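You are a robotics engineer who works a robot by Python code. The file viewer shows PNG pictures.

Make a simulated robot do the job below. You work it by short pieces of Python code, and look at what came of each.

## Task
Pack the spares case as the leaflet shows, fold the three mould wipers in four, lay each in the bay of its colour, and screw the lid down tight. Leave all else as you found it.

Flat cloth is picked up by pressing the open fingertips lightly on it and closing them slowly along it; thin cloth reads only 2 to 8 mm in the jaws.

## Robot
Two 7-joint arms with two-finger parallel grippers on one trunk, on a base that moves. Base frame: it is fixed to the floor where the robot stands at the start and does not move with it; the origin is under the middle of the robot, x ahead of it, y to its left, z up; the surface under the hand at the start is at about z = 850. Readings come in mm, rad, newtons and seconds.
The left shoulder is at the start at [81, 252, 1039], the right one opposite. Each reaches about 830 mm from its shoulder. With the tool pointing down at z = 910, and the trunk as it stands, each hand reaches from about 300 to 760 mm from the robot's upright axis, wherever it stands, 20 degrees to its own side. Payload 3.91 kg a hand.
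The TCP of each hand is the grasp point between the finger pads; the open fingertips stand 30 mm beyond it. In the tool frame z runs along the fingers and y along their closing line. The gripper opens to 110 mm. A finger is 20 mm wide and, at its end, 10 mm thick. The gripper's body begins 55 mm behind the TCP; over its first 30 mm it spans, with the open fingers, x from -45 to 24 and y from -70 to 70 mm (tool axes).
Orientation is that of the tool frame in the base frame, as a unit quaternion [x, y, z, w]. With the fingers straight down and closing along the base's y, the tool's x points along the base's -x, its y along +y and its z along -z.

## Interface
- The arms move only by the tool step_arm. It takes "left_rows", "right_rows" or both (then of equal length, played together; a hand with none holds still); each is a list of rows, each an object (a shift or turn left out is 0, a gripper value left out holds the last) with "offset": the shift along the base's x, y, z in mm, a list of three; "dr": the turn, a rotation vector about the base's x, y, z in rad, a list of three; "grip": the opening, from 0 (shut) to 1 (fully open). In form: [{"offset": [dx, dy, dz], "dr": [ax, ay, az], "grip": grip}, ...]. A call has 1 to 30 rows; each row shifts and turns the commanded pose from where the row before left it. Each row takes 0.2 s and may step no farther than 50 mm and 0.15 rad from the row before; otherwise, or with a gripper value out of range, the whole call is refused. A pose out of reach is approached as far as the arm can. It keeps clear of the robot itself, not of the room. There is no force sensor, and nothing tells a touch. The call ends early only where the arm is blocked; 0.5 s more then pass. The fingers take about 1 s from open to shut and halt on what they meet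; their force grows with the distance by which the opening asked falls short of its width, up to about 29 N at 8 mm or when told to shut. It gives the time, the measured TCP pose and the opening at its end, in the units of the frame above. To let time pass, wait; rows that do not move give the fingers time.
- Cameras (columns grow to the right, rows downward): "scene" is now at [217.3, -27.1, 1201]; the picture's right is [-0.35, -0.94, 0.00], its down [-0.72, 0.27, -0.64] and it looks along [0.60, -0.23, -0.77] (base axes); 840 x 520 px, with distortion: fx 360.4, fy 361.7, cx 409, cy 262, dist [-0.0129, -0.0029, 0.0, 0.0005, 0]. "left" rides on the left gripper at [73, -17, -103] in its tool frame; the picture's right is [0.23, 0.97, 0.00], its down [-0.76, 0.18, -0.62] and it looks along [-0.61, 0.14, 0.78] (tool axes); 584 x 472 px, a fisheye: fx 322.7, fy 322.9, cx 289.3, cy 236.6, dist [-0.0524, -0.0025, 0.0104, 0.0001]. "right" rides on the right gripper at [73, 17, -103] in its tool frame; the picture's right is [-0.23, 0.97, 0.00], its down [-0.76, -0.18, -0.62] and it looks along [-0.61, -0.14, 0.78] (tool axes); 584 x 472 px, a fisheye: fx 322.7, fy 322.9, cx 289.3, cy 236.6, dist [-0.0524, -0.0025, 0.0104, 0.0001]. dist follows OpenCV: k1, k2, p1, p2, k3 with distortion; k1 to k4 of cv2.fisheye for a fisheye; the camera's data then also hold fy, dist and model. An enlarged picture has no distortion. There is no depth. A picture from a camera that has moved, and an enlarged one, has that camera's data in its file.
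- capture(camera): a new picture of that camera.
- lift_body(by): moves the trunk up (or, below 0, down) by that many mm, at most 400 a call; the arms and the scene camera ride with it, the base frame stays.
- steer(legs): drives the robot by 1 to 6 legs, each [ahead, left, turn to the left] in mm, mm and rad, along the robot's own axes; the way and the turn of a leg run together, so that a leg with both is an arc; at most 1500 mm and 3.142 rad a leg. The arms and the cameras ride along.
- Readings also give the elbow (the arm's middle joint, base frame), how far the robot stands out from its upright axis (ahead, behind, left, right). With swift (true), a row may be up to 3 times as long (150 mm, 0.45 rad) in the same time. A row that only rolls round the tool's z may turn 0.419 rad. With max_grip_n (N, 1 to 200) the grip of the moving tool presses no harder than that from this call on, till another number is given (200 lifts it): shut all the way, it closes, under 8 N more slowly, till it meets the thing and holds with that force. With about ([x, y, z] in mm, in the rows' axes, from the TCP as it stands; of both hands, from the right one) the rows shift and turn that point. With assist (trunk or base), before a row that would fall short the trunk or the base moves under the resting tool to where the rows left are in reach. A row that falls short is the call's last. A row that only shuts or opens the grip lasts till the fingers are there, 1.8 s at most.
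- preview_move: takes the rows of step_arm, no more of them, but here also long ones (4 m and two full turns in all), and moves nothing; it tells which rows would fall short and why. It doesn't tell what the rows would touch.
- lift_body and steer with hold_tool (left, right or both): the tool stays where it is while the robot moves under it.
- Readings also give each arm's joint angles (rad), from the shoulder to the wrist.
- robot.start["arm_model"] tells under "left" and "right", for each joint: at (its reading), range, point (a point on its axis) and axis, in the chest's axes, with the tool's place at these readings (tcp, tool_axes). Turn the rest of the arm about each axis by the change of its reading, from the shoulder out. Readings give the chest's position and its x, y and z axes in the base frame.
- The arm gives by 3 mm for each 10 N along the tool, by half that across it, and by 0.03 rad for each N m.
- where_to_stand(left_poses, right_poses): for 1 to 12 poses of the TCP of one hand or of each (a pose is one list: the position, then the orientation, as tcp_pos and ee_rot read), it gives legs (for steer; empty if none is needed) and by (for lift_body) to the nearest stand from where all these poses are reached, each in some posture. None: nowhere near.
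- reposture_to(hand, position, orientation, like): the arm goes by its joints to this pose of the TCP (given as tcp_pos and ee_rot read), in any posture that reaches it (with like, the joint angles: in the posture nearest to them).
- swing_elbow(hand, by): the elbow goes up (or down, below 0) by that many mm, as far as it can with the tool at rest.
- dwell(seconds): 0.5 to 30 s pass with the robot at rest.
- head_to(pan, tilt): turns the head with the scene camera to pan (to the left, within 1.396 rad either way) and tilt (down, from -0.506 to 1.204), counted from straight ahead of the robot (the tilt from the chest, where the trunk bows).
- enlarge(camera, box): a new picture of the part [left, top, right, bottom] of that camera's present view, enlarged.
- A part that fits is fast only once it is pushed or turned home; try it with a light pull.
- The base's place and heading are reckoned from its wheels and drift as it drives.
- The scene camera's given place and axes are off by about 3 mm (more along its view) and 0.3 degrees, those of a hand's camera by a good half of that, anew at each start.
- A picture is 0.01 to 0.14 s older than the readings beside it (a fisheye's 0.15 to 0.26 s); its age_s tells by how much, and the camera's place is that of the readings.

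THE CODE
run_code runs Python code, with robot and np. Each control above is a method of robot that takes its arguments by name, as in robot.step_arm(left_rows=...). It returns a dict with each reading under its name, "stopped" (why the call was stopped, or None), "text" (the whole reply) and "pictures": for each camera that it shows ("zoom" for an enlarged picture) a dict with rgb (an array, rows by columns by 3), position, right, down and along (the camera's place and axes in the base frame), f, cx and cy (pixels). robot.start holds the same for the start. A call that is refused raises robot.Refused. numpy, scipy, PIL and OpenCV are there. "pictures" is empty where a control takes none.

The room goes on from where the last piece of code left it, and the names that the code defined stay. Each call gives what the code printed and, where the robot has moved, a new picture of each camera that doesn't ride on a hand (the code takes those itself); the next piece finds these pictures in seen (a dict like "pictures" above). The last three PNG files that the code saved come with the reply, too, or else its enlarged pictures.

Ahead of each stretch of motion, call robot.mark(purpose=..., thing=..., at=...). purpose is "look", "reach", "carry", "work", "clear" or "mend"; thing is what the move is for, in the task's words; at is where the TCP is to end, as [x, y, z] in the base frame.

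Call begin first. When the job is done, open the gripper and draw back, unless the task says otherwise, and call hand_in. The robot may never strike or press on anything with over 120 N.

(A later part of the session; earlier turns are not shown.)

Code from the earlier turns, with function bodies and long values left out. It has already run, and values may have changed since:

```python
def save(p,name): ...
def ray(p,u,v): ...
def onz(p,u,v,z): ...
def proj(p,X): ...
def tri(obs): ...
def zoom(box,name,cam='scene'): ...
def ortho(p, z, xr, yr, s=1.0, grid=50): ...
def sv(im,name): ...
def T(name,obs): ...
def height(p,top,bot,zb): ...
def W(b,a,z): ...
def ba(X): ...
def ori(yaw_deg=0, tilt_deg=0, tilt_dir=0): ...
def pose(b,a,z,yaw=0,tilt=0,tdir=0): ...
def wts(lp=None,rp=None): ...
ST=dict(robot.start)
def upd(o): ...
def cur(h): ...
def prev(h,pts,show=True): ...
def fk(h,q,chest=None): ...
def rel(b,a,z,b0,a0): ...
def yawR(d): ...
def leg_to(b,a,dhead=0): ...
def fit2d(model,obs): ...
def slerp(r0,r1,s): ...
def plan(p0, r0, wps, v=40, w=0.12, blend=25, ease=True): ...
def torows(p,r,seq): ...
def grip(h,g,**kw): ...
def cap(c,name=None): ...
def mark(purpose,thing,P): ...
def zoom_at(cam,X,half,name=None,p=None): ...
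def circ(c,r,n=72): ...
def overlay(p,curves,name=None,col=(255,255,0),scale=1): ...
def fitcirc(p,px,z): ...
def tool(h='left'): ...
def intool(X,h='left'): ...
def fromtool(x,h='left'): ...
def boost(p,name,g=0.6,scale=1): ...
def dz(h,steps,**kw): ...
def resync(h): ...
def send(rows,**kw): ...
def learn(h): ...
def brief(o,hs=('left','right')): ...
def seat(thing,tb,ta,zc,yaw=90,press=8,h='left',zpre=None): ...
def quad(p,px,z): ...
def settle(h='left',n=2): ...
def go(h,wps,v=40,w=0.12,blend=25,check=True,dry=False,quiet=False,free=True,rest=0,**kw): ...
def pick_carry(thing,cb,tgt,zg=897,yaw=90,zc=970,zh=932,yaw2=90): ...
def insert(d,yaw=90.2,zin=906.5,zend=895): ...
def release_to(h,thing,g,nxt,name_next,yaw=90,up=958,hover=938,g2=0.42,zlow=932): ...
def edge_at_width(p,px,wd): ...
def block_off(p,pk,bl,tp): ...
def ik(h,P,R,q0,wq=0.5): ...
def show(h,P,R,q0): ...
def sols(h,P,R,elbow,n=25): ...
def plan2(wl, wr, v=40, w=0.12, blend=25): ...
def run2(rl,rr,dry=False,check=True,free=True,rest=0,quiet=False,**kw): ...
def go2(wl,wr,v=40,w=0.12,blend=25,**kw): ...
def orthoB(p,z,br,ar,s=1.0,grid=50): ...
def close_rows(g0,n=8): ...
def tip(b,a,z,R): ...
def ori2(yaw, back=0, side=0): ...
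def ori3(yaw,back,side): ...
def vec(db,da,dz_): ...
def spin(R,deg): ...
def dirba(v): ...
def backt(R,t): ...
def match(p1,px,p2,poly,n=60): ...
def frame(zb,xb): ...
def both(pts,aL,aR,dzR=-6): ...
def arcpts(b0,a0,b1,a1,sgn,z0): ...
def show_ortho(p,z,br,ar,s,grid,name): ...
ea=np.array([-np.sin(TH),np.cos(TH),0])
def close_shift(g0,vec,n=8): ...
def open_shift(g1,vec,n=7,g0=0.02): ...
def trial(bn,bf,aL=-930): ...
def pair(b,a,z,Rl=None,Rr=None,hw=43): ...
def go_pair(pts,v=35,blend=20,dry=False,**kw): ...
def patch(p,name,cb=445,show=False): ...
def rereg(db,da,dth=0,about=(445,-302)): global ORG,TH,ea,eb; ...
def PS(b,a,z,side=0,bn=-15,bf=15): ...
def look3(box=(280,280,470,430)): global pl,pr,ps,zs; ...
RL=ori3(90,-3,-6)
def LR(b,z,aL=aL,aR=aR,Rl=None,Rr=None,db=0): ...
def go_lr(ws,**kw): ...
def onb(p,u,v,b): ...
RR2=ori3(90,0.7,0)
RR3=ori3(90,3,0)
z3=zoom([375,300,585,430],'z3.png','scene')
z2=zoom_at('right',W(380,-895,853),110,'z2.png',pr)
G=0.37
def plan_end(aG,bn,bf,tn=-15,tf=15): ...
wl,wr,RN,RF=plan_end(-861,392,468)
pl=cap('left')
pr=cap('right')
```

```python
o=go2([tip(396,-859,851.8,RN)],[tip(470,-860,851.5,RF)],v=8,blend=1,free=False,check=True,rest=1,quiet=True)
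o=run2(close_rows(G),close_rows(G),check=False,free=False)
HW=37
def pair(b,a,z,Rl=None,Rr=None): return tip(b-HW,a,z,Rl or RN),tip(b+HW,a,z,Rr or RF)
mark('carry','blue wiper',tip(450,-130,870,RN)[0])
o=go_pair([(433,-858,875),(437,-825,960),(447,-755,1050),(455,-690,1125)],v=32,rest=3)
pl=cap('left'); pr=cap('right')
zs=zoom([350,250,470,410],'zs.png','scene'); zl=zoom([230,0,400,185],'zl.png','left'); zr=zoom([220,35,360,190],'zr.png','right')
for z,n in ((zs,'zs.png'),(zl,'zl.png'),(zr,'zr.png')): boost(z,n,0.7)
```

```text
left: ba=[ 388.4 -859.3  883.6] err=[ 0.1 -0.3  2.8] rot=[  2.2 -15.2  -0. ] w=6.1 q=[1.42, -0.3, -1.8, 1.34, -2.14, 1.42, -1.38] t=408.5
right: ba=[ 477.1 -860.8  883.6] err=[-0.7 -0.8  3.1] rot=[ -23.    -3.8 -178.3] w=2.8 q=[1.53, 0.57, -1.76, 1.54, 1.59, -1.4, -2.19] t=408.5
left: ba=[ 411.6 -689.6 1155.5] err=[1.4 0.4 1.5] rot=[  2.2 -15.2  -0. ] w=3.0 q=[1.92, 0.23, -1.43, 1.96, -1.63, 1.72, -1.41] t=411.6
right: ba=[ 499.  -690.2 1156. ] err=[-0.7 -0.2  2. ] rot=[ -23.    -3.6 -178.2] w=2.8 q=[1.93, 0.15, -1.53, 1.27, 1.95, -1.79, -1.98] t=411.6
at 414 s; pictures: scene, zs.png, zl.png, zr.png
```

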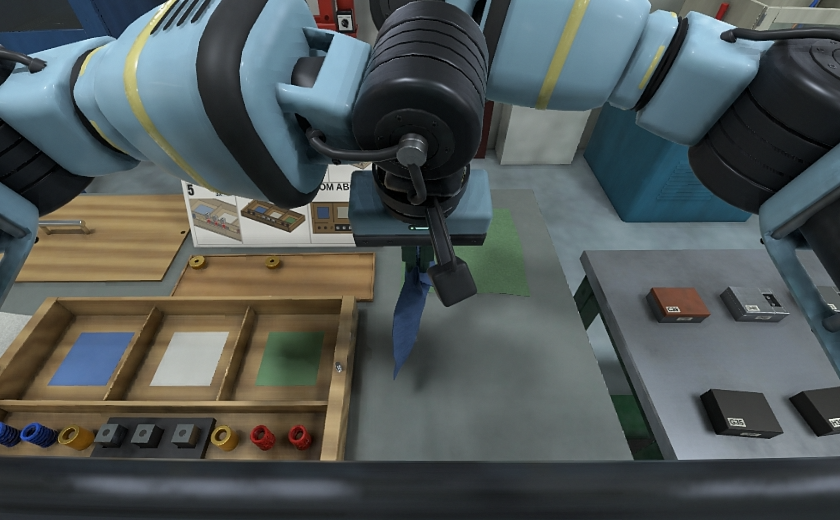

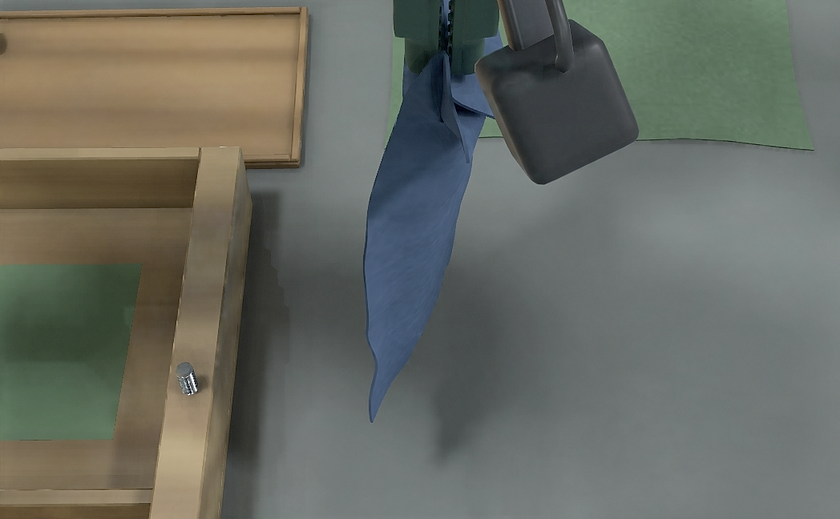

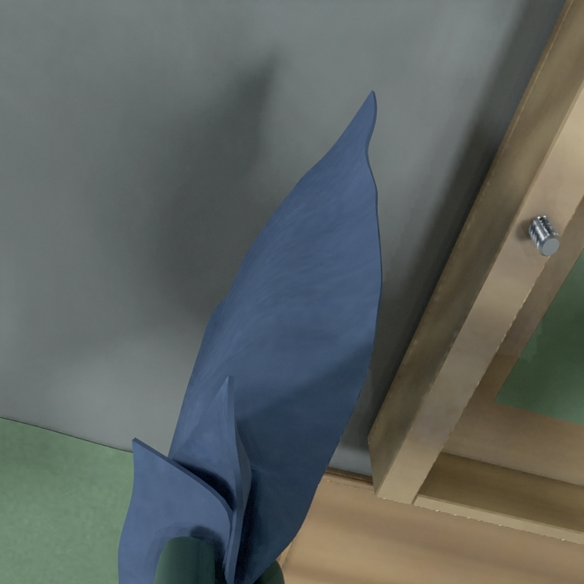

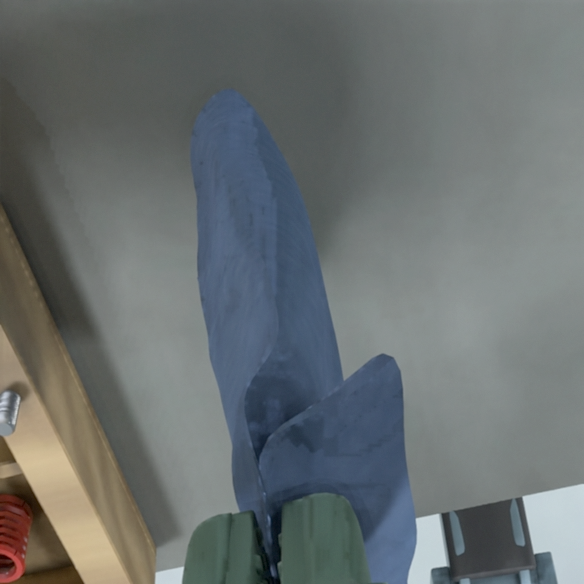

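```python
T('long corner',[(zs,372,421),(zl,372,91)])
for z in (925,935,945): print(z,'long',ba(onz(zs,372,421,z)),ba(onz(zl,372,91,z)),'fold',ba(onz(zr,228,89,z)))
```

```text
long corner [ 472.  -608.8  932.7] ba [ 369.8 -660.1  932.7] [2.1, 2.1]
925 long [ 372.  -661.6  925. ] [ 372.2 -657.   925. ] fold [ 488.1 -684.5  925. ]
935 long [ 367.7 -662.   935. ] [ 370.3 -658.6  935. ] fold [ 491.5 -685.3  935. ]
945 long [ 363.4 -662.4  945. ] [ 368.5 -660.2  945. ] fold [ 495. -686.  945.]
at 414 s; pictures: none, as the robot has not moved
```

```python
def drive(b,a):
    leg=leg_to(b,a)
    o=upd(robot.steer(legs=[leg])); resync('left'); resync('right')
    print('leg',np.round(leg,3),o['stopped'],'base',ba(np.r_[ST['robot x, y, heading'][:2],0]))
def check_reg(names=('blue','white','green'),cams=('scene','left','right')):
    out=[]
    for nm in cams:
        p=cap(nm)
        for c in names:
            r=patch(p,c)
            if r is not None and abs(r[2]-100)<4 and abs(r[3]-100)<4:
                ca={'blue':-128.5,'white':-302,'green':-475.7}[c]
                d=np.array([r[0]-445.5,r[1]-ca])+(np.array([1.3,2.7]) if nm=='scene' else 0)
                out.append((ca,d[0],d[1])); print(nm,c,r,d.round(1))
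    out=np.array(out); 
    if len(set(out[:,0]))>1: k,c0=np.polyfit(out[:,0]+302,out[:,1],1)
    else: k,c0=0,out[0,1]
    res=(c0,out[:,2].mean(),-np.degrees(k)); print('db,da,dth',np.round(res,2)); return res
drive(56,-232)
reg=check_reg()
```

```text
leg [  9.  447.4   0. ] None base [  55.8 -220.7    0. ]
scene blue [ 441.5 -125.7   99.5   99.     0.     1. ] [-2.7  5.5]
scene white [ 441.5 -299.2  100.   100.5    0.     1. ] [-2.7  5.5]
scene green [ 441.8 -473.    99.5  100.     0.     1. ] [-2.4  5.4]
left white [ 443.8 -297.5  101.5  101.     0.     0.9] [-1.7  4.5]
right blue [ 442.5 -121.    99.   100.     0.     1. ] [-3.   7.5]
right white [ 442.2 -295.2  100.5  101.5    0.     1. ] [-3.3  6.8]
right green [ 441.9 -469.3   99.2   99.5    0.3    1. ] [-3.6  6.4]
db,da,dth [-2.8  5.9 -0. ]
at 419 s; pictures: scene
```

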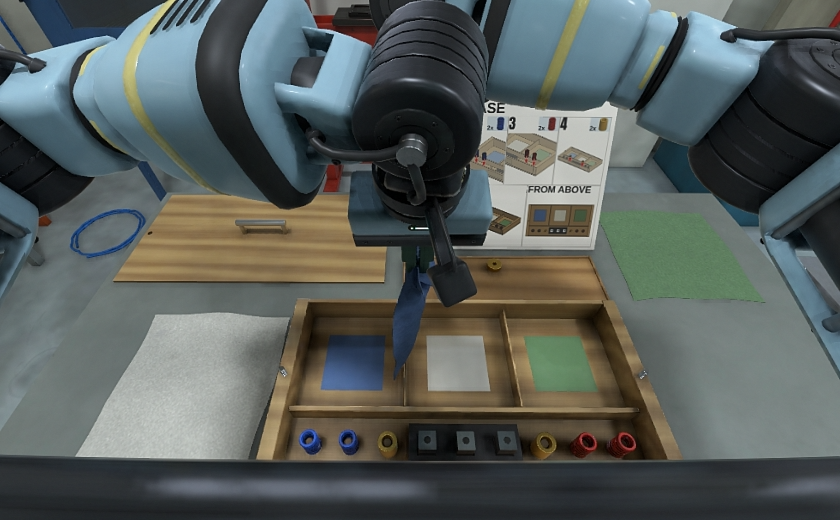

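```python
rereg(*reg); RN=ori2(0,-15); RF=ori2(180,15)
sweep=[PS(461,-260,1090),PS(461,-254,1057),PS(461,-200,1050),PS(461,-165,1039,3),PS(461,-130,1014,6),PS(461,-102,986,9),PS(461,-88,972,10)]
go_pair(sweep+[PS(458,-55,930,10),PS(452,-100,905,4),PS(450,-138,864,0),PS(450,-160,864,0)],v=22,blend=12,dry=True)
mark('work','blue wiper',tip(450,-138,864,RN)[0])
o=go_pair(sweep,v=22,blend=12,rest=1)
look3((290,290,450,420)); show_ortho(zs,858,(340,560),(-260,-20),3,20,'o1.png')
```

```text
21 rows; PREVIEW: every row is in reach
left: ba=[ 414.9  -93.4 1000.6] err=[-1.3 -0.4  0.1] rot=[ 12.1 -13.3  -1.1] w=3.0 q=[1.72, 0.56, -1.75, 2.23, -1.97, 1.63, -1.48] t=422.1
right: ba=[ 505.8  -93.3 1000.5] err=[ 0.  -0.3 -0. ] rot=[ -25.1   12.2 -176.3] w=2.8 q=[1.63, -0.17, -1.58, 0.94, 1.77, -1.47, -2.07] t=422.1
at 422 s; pictures: scene, r.png, zs.png, o1.png
```

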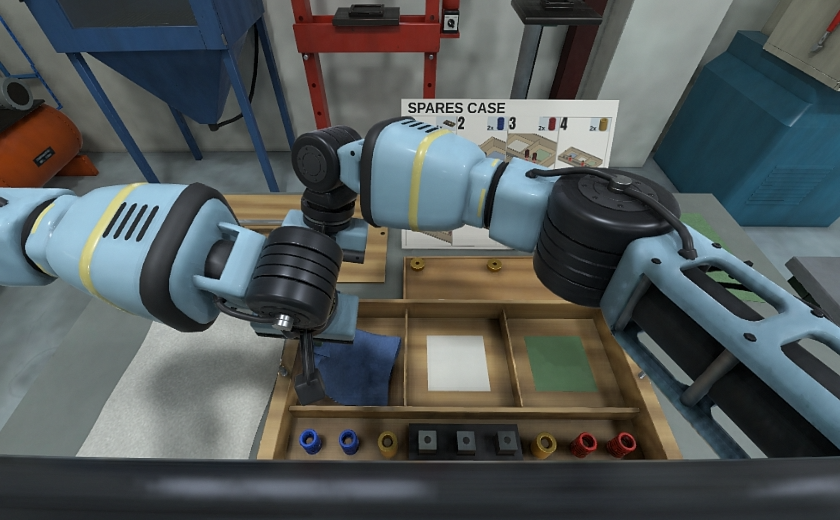

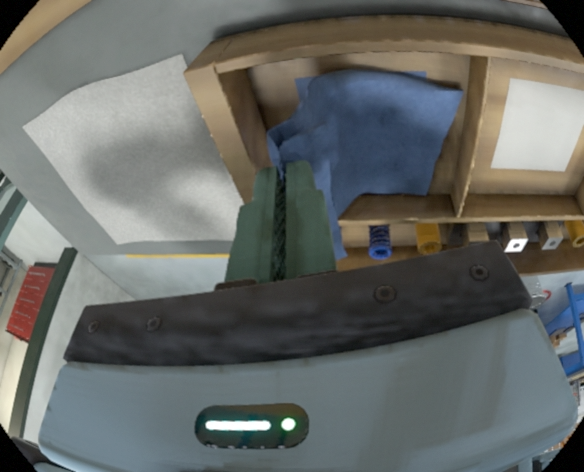

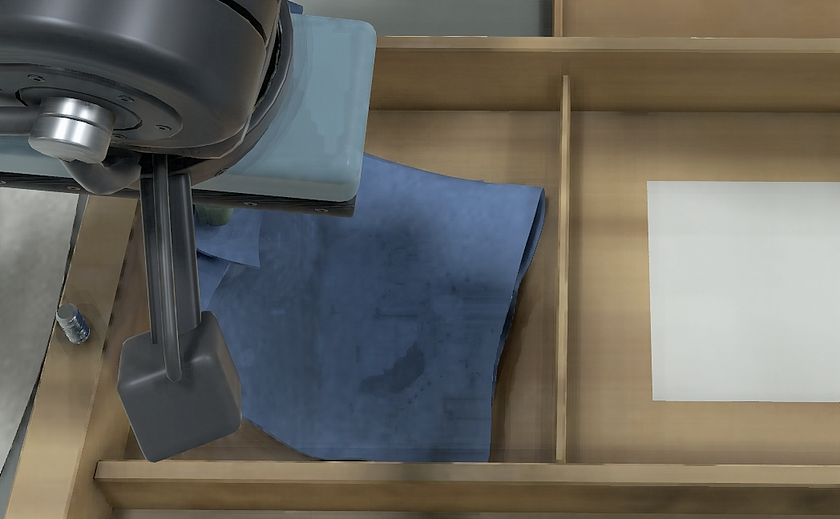

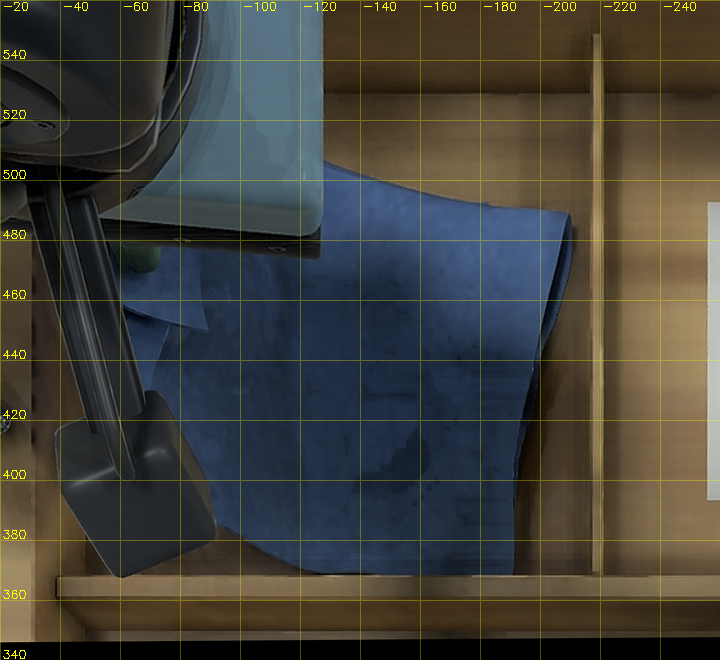

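```python
back=[PS(459,-70,940,10),PS(457,-67,918,9),PS(454,-92,909,6),PS(451,-118,890,2),PS(449,-133,876,-0.7)]
o=go_pair(back,v=18,blend=10,rest=1)
look3((290,290,450,420)); show_ortho(pl,862,(340,560),(-260,-20),3,20,'o2.png'); show_ortho(pr,862,(340,560),(-260,-20),3,20,'o3.png')
```

```text
left: ba=[ 403.4 -135.8  905.1] err=[-0.9 -3.2  0.1] rot=[  1.5 -15.1   0.1] w=3.0 q=[1.5, 0.53, -1.83, 2.15, -2.25, 1.4, -1.41] t=424.5
right: ba=[ 493.1 -133.9  906.1] err=[-0.6 -1.2  1.1] rot=[ 23.4   5.1 178.2] w=2.8 q=[1.53, -0.19, -1.75, 0.89, 1.71, -1.46, -2.06] t=424.5
at 425 s; pictures: scene, zs.png, o2.png, o3.png
```

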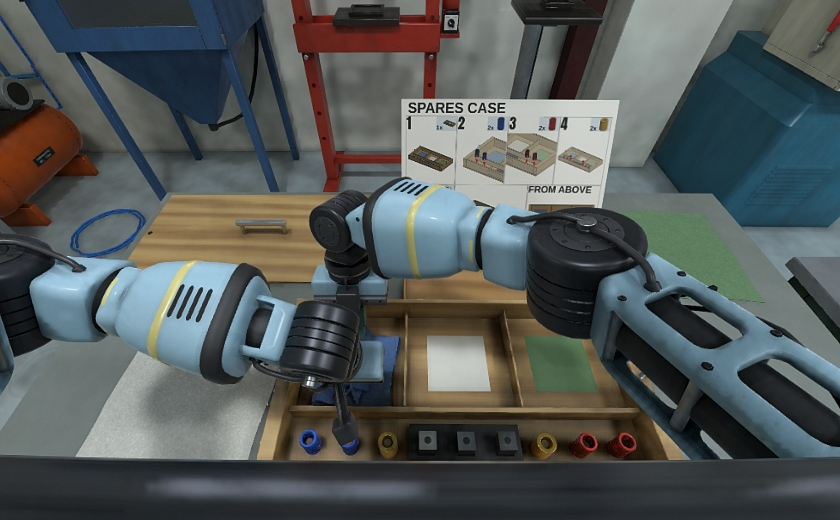

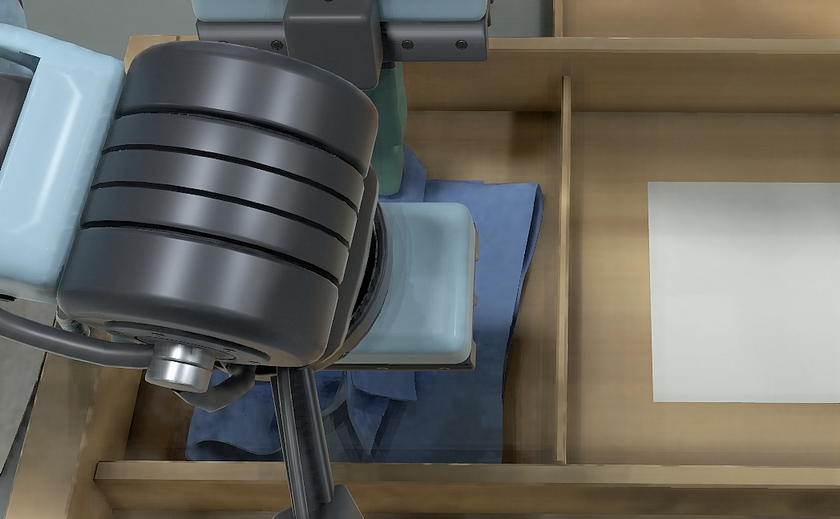

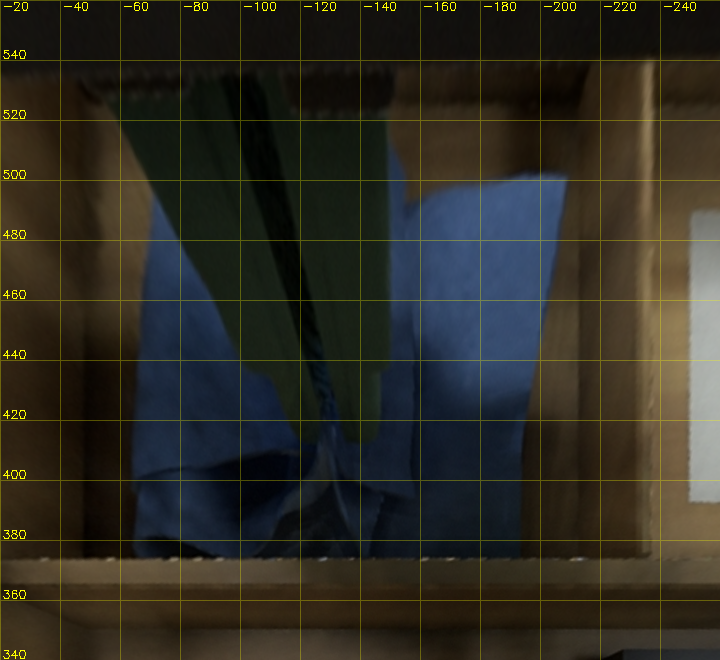

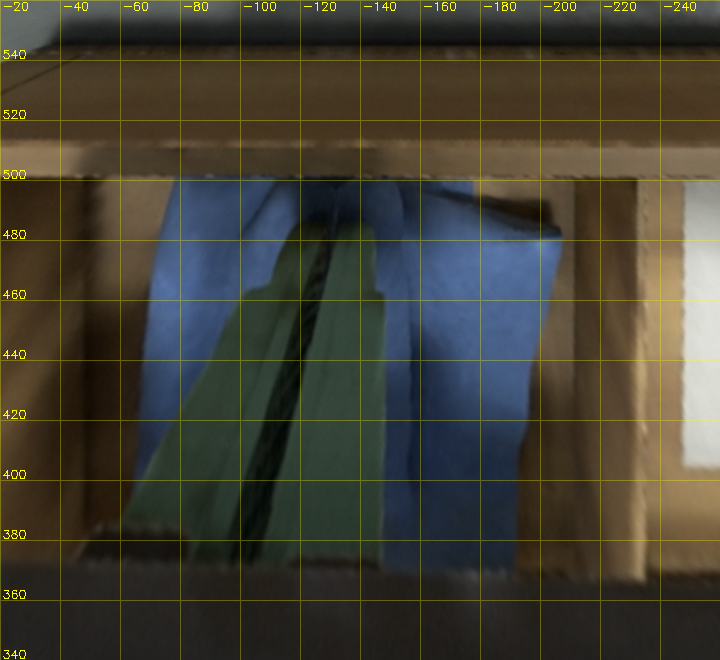

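```python
o=go_pair([PS(449,-135,868,-0.7),PS(449,-135.5,862,-0.7)],v=8,blend=2,free=False,check=False,rest=1)
o=run2(open_shift(0.42,-ea*21.5),open_shift(0.42,-ea*21.5),check=False,free=False,rest=1)
look3((290,290,450,420))
```

```text
left: ba=[ 405.6 -135.8  892.8] err=[ 1.4 -0.6  1.8] rot=[  1.5 -15.1   0.1] w=3.0 q=[1.47, 0.52, -1.84, 2.12, -2.28, 1.38, -1.41] t=425.6
right: ba=[ 492.7 -135.   892.9] err=[-1.   0.1  1.9] rot=[ 23.4   4.9 178.2] w=2.8 q=[1.51, -0.2, -1.76, 0.86, 1.7, -1.44, -2.08] t=425.6
left: ba=[ 404.1 -155.5  894.5] err=[-0.2  1.2  3.5] rot=[  2.1 -14.8  -0.1] w=46.7 q=[1.47, 0.45, -1.83, 2.08, -2.26, 1.41, -1.4] t=427.9
right: ba=[ 491.4 -156.9  893.6] err=[-2.4 -0.2  2.6] rot=[ 22.6   4.4 178.3] w=45.9 q=[1.52, -0.11, -1.76, 0.99, 1.68, -1.43, -2.04] t=427.9
at 428 s; pictures: scene, l.png, r.png, zs.png
```

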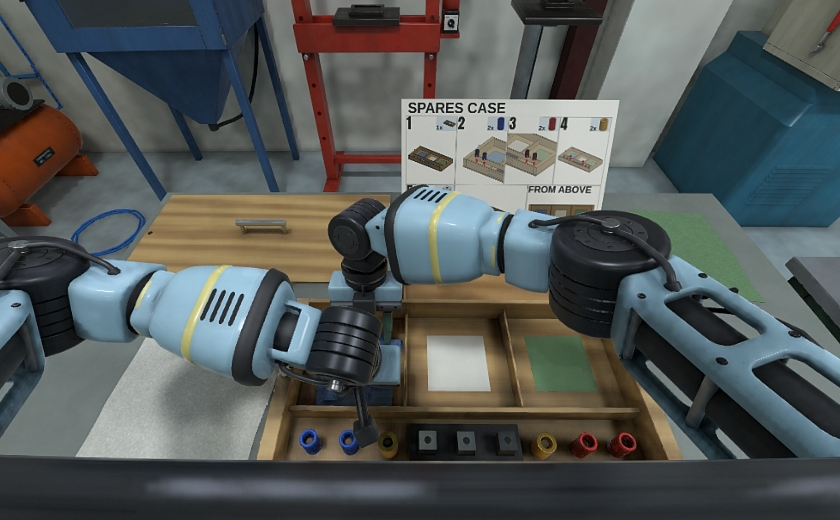

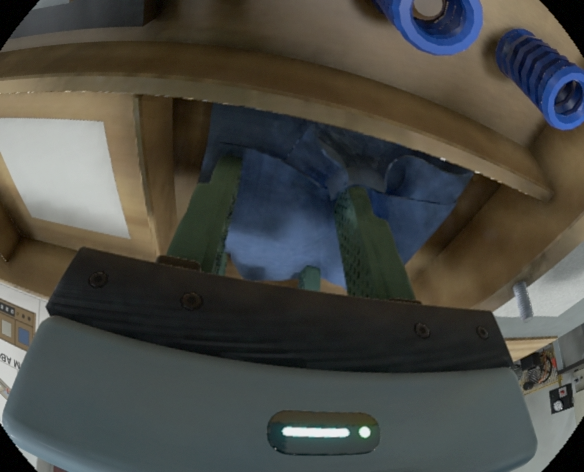

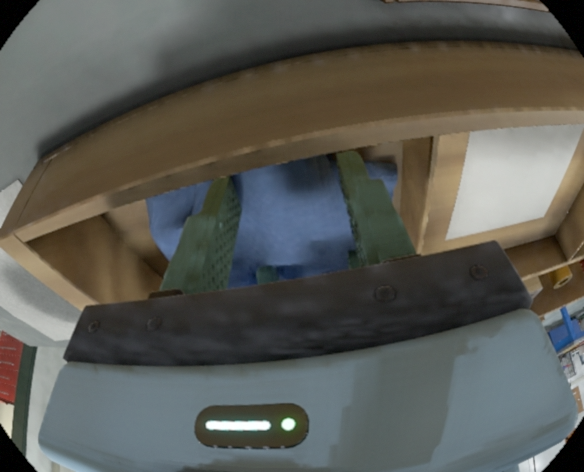

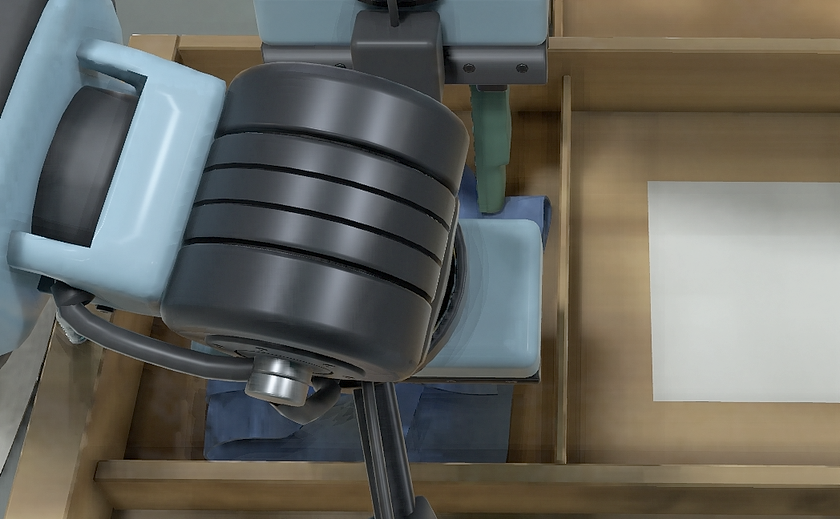

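```python
RL=ori3(90,0,-6); RR=ori3(90,0,0); g1=0.33
a0=ba(np.r_[ST['robot x, y, heading'][:2],0])[1]; print(a0)
wl=[tip(411,-157,900,RN),tip(400,-150,950,RN),tip(380,-110,990,ori3(45,-8,-3))+(g1,),tip(360,a0+125,990,RL)]
wr=[tip(487,-157,900,RF),tip(495,-170,950,RF),tip(470,-270,990,ori3(135,8,0))+(g1,),tip(360,a0-105,990,RR)]
mark('clear','blue wiper',tip(360,a0+125,990,RL)[0])
o=go2(wl,wr,v=32,w=0.145,blend=20,rest=1)
pl=cap('left'); pr=cap('right')
zl=zoom_at('left',W(440,-130,865),130,'zl.png',pl); boost(zl,'zl.png',0.7)
zs=zoom([290,290,450,420],'zs.png','scene'); boost(zs,'zs.png',0.7)
show_ortho(pl,866,(340,560),(-260,-20),3,20,'o2.png')
```

```text
-226.8900094749827
left: ba=[ 359.3  -98.7 1020.7] err=[-0.7  0.1  0.9] rot=[-5.   4.1 89.7] w=36.6 q=[1.48, 0.73, -1.41, 2.33, -1.74, 1.59, -0.01] t=431.6
right: ba=[ 358.8 -332.2 1021. ] err=[-1.2 -0.4  1. ] rot=[ 0.1  0.  89.9] w=36.4 q=[1.88, 0.58, -1.82, 2.28, 1.52, -1.36, 0.13] t=431.6
at 432 s; pictures: scene, zl.png, zs.png, o2.png
```

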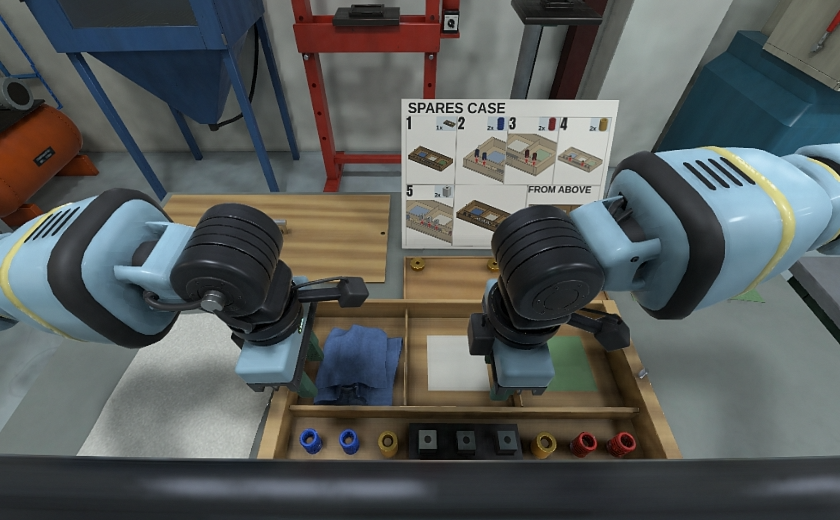

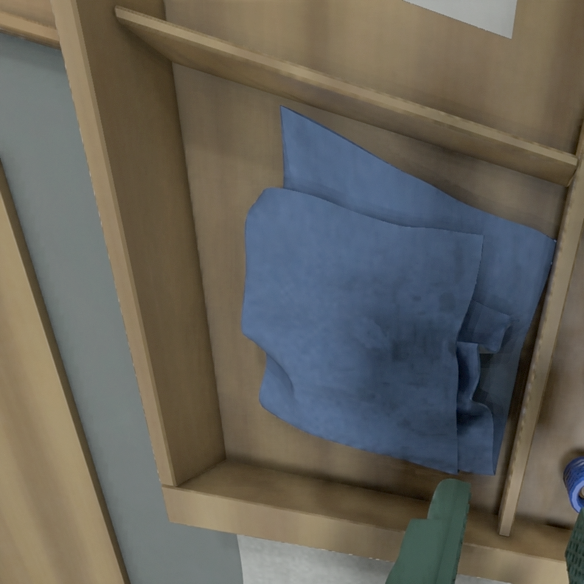

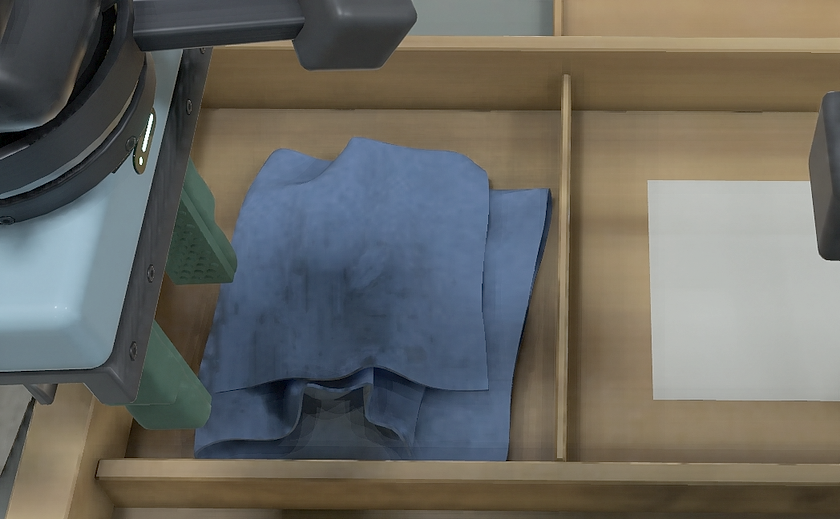

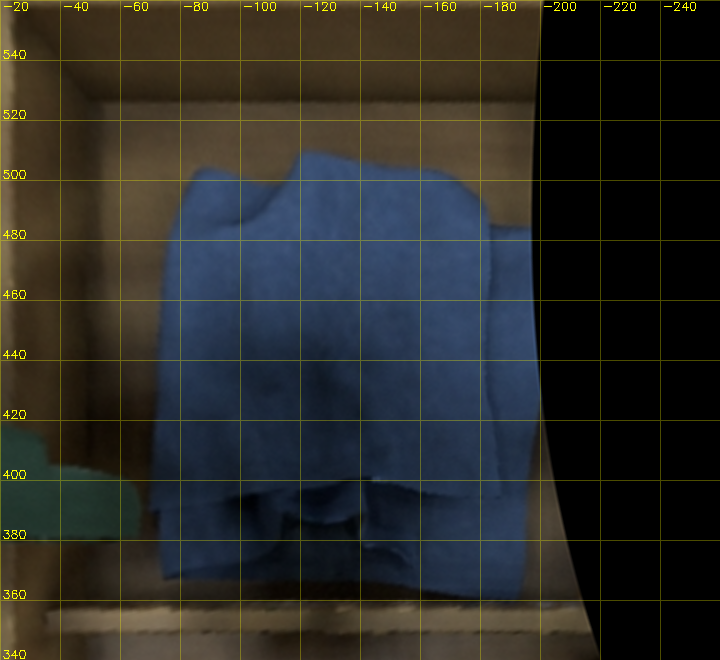

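```python
zl2=zoom_at('left',W(383,-135,868),48,'zl2.png',pl); boost(zl2,'zl2.png',0.6)
zs2=zoom([330,372,400,416],'zs2.png','scene'); boost(zs2,'zs2.png',0.6)
show_ortho(zl2,864,(345,425),(-205,-85),7,10,'o2.png')
```

```text
at 432 s; pictures: zl2.png, zs2.png, o2.png
```

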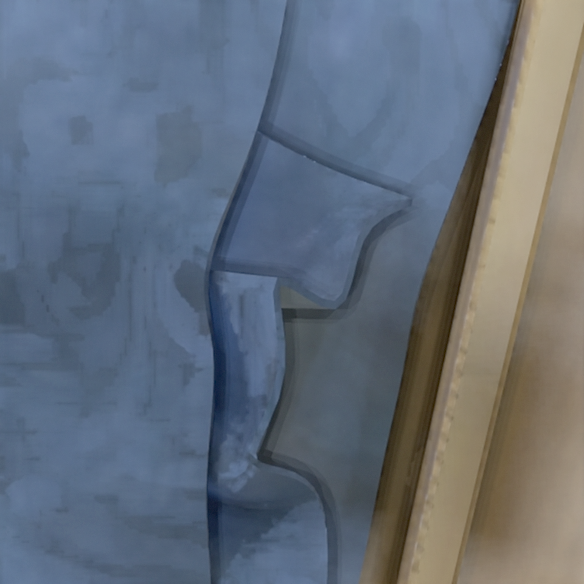

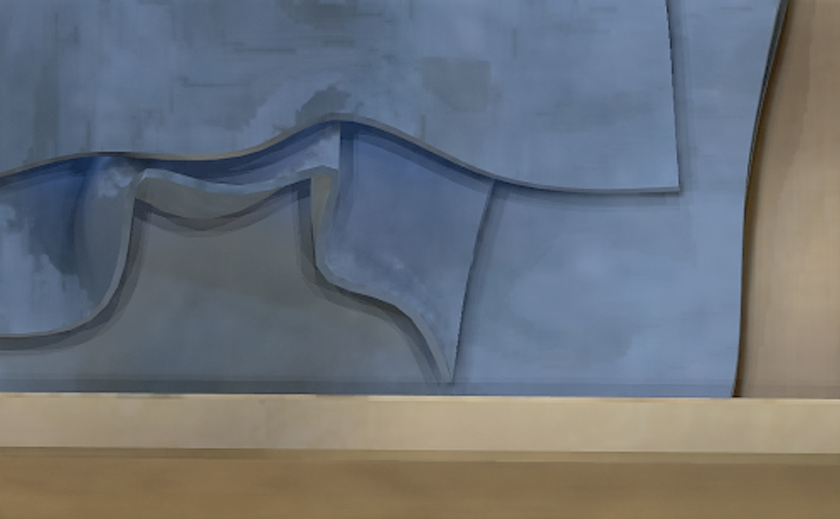

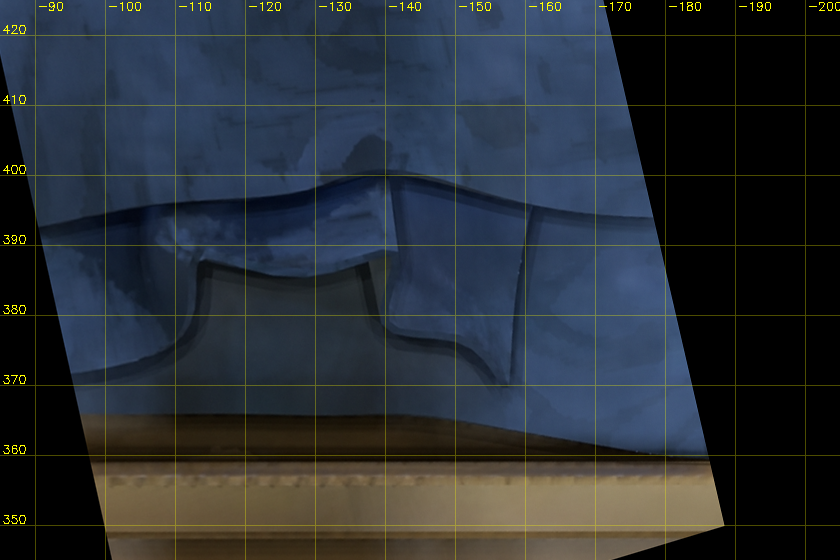

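```python
Rs=ori3(0,0,-0.7)
mark('mend','blue wiper',tip(384,-124,859,Rs)[0])
o=go('left',[tip(378,-118,935,ori3(25,0,-1))+(0.41,),tip(384,-123.5,900,Rs),tip(384,-123.5,872,Rs)],v=26,w=0.145,blend=12,rest=1)
pl=cap('left'); zl2=zoom_at('left',W(383,-128,864),75,'zl2.png',pl); boost(zl2,'zl2.png',0.6)
```

```text
left: ba=[ 386.5 -123.1  901.7] err=[ 2.5  0.  -0.3] rot=[-0.5 -0.4 -0.1] w=45.5 q=[1.44, 0.57, -1.72, 2.07, -1.97, 1.41, -1.59] t=434.7
at 435 s; pictures: scene, zl2.png
```

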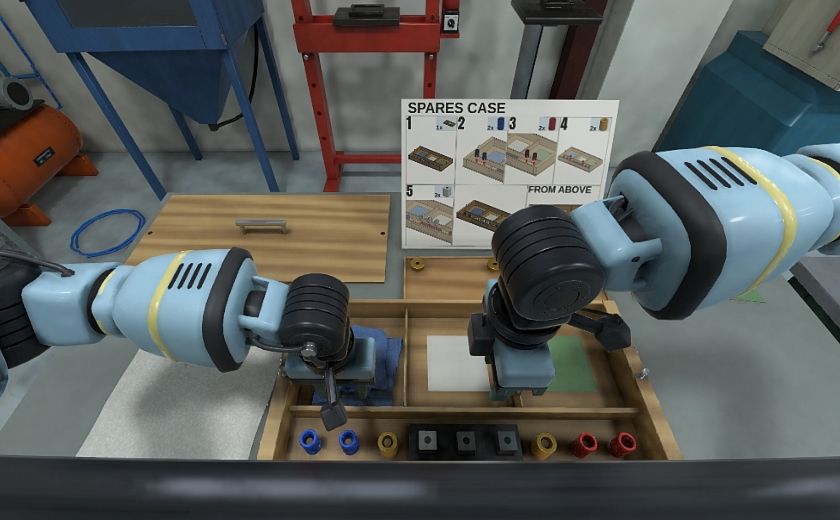

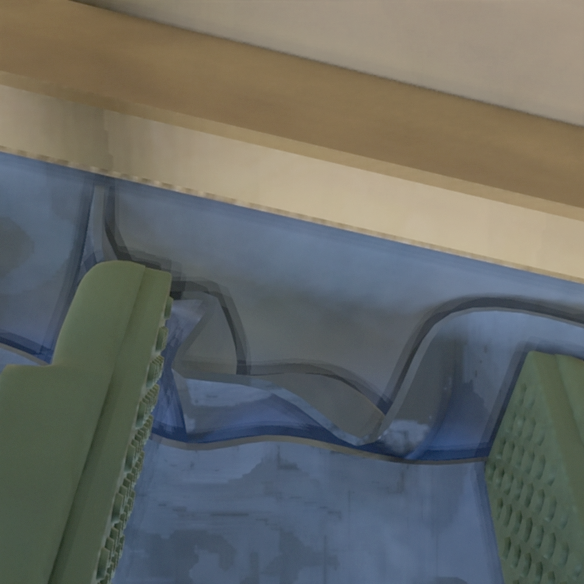

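```python
o=go('left',[tip(383.5,-123.5,858.5,Rs)],v=8,free=False,check=False,rest=1)
o=send({'left':open_shift(0.68,-ea*15,7,0.41)+[{'offset':[0,0,0]}]}); brief(o,('left',))
o=go('left',[tip(384,-138.5,900,Rs),tip(375,-120,960,ori3(40,0,-3))+(g1,),tip(360,-102,990,RL)],v=30,w=0.145,blend=15,rest=1)
pl=cap('left')
zl=zoom_at('left',W(440,-130,865),130,'zl.png',pl); boost(zl,'zl.png',0.7)
zs=zoom([290,290,450,420],'zs.png','scene'); boost(zs,'zs.png',0.7)
show_ortho(pl,866,(340,560),(-260,-20),3,20,'o2.png')
```

```text
left: ba=[ 384.8 -122.9  892. ] err=[1.3 0.2 3.5] rot=[-0.4 -0.3 -0.1] w=45.6 q=[1.42, 0.56, -1.74, 2.06, -2.0, 1.4, -1.59] t=435.8
left: ba=[ 386.  -137.5  892.4] err=[2.5 0.6 3.9] rot=[-0.7 -0.4 -0.3] w=74.5 q=[1.42, 0.52, -1.73, 2.04, -1.99, 1.41, -1.58] t=437.5
left: ba=[ 361.   -98.5 1018.4] err=[ 1.   0.4 -1.4] rot=[-5.4  3.9 90. ] w=36.5 q=[1.47, 0.73, -1.4, 2.33, -1.74, 1.59, -0.01] t=440.8
at 441 s; pictures: scene, zl.png, zs.png, o2.png
```

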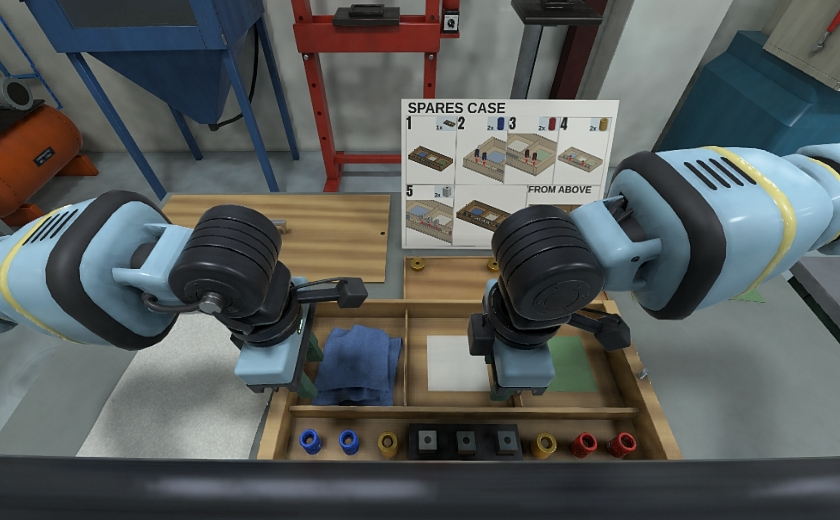

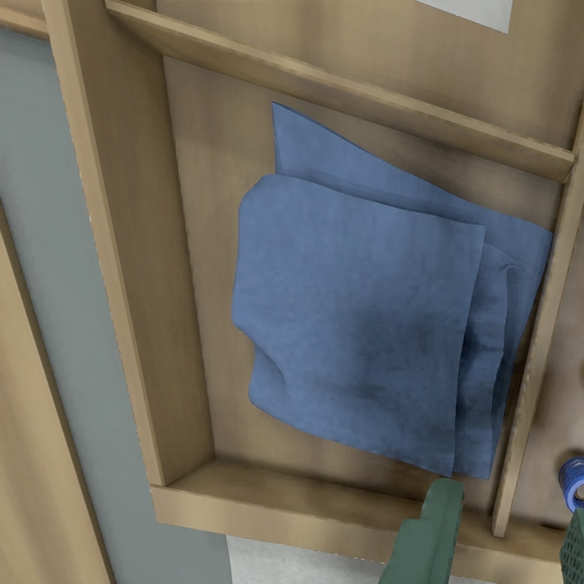

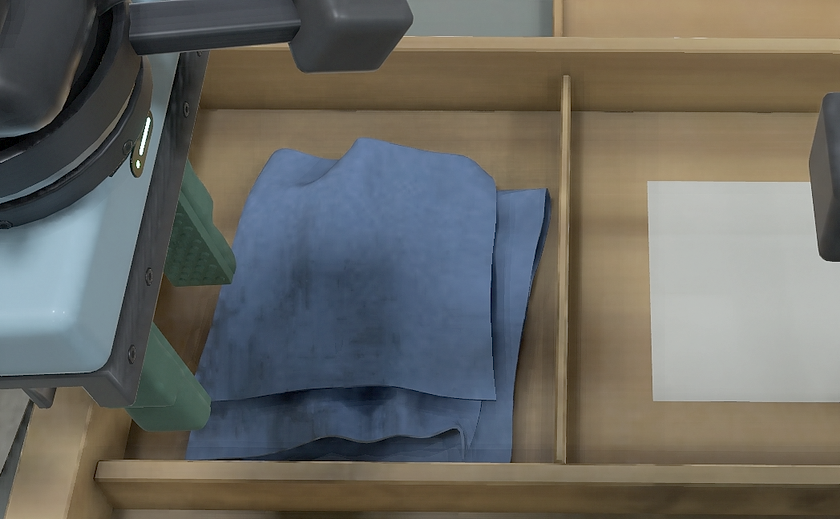

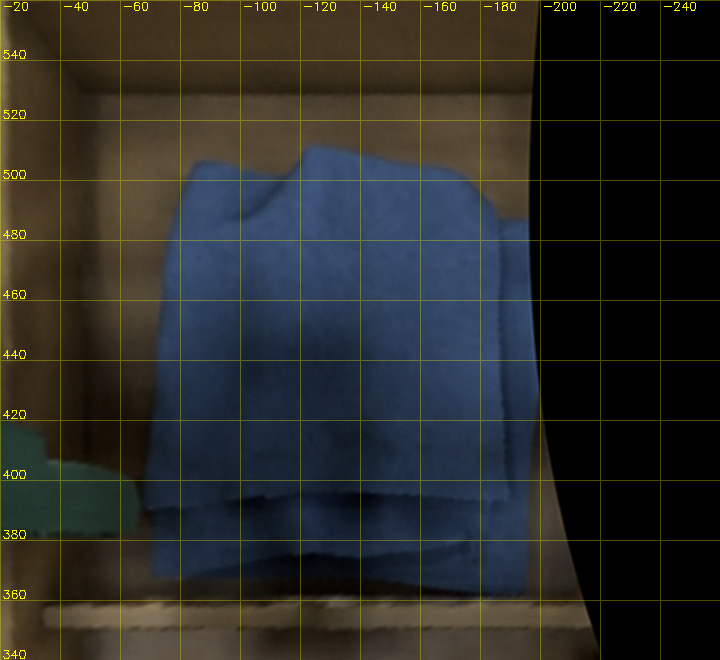

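```python
mark('reach','white wiper',W(302,145,881))
drive(22,135)
ps=cap('scene'); pl=cap('left'); pr=cap('right')
show_ortho(ps,852,(230,600),(-60,340),2,20,'o1.png'); show_ortho(pl,852,(230,600),(100,340),2.4,20,'o2.png'); show_ortho(pr,852,(230,600),(-100,140),2.4,20,'o3.png')
reg=check_reg(('white','green'))
```

```text
leg [-35.6 362.   -0. ] None base [ 17.5 144.8   0. ]
scene green [ 440.8 -478.8  100.4  100.     0.4    1. ] [-3.4 -0.4]
db,da,dth [-3.4 -0.4 -0. ]
at 445 s; pictures: scene, o1.png, o2.png, o3.png
```

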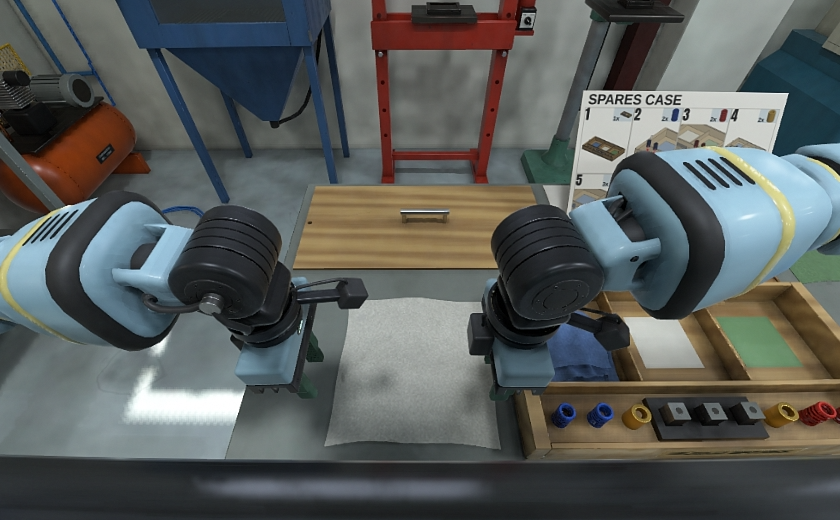

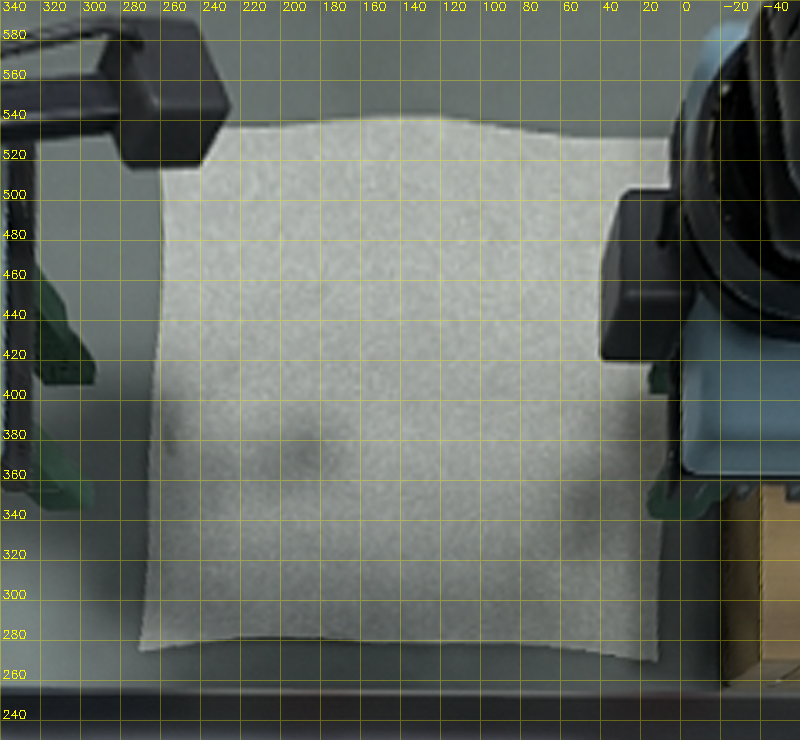

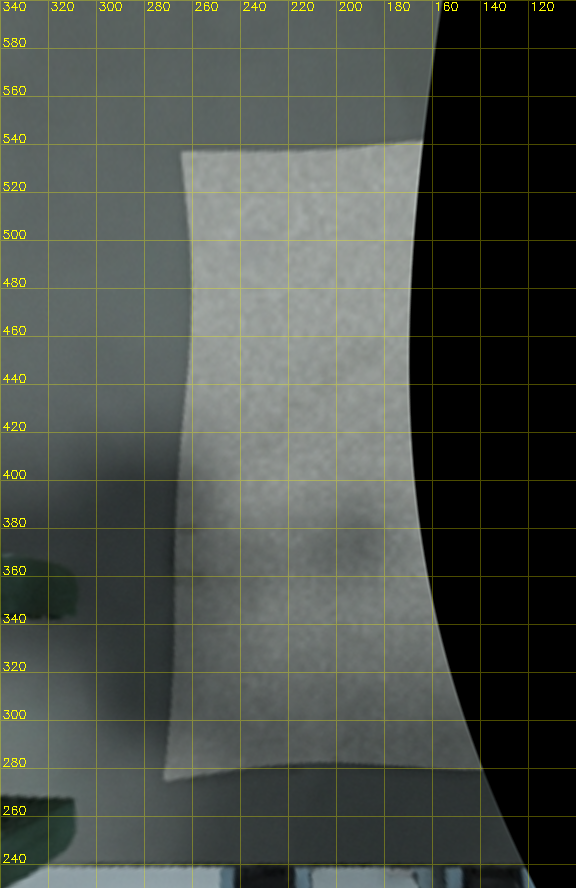

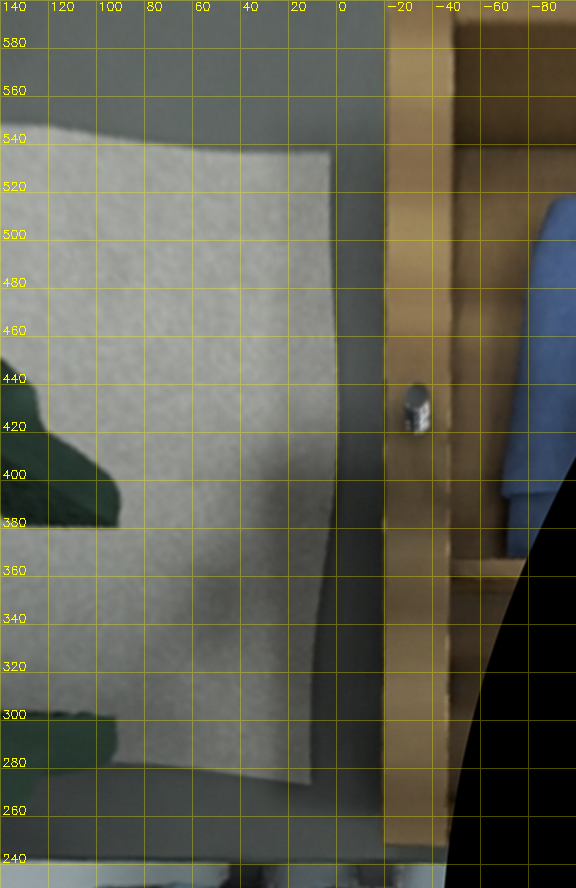

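```python
RL=ori(90); RR=ori(90); g1=0.33
aL,aR=256,26
o=go2([tip(310,aL,900,RL),tip(306.5,aL,864,RL)],[tip(308,aR,900,RR),tip(304,aR,864,RR)],v=32,blend=12,rest=1)
pl=cap('left'); pr=cap('right')
show_ortho(pl,852,(250,370),(190,300),5,10,'o2.png'); show_ortho(pr,852,(250,370),(-30,80),5,10,'o3.png')
```

```text
left: ba=[306.1 257.1 891.8] err=[-0.4  1.1 -2.2] rot=[-0.  -0.  90.3] w=36.5 q=[1.27, 0.61, -1.63, 2.19, -2.09, 1.53, 0.04] t=446.4
right: ba=[304.5  26.8 893.2] err=[ 0.5  0.8 -0.8] rot=[ 0.1  0.  89.9] w=36.4 q=[1.64, 0.56, -2.02, 2.21, 1.16, -1.23, 0.17] t=446.4
at 446 s; pictures: scene, o2.png, o3.png
```

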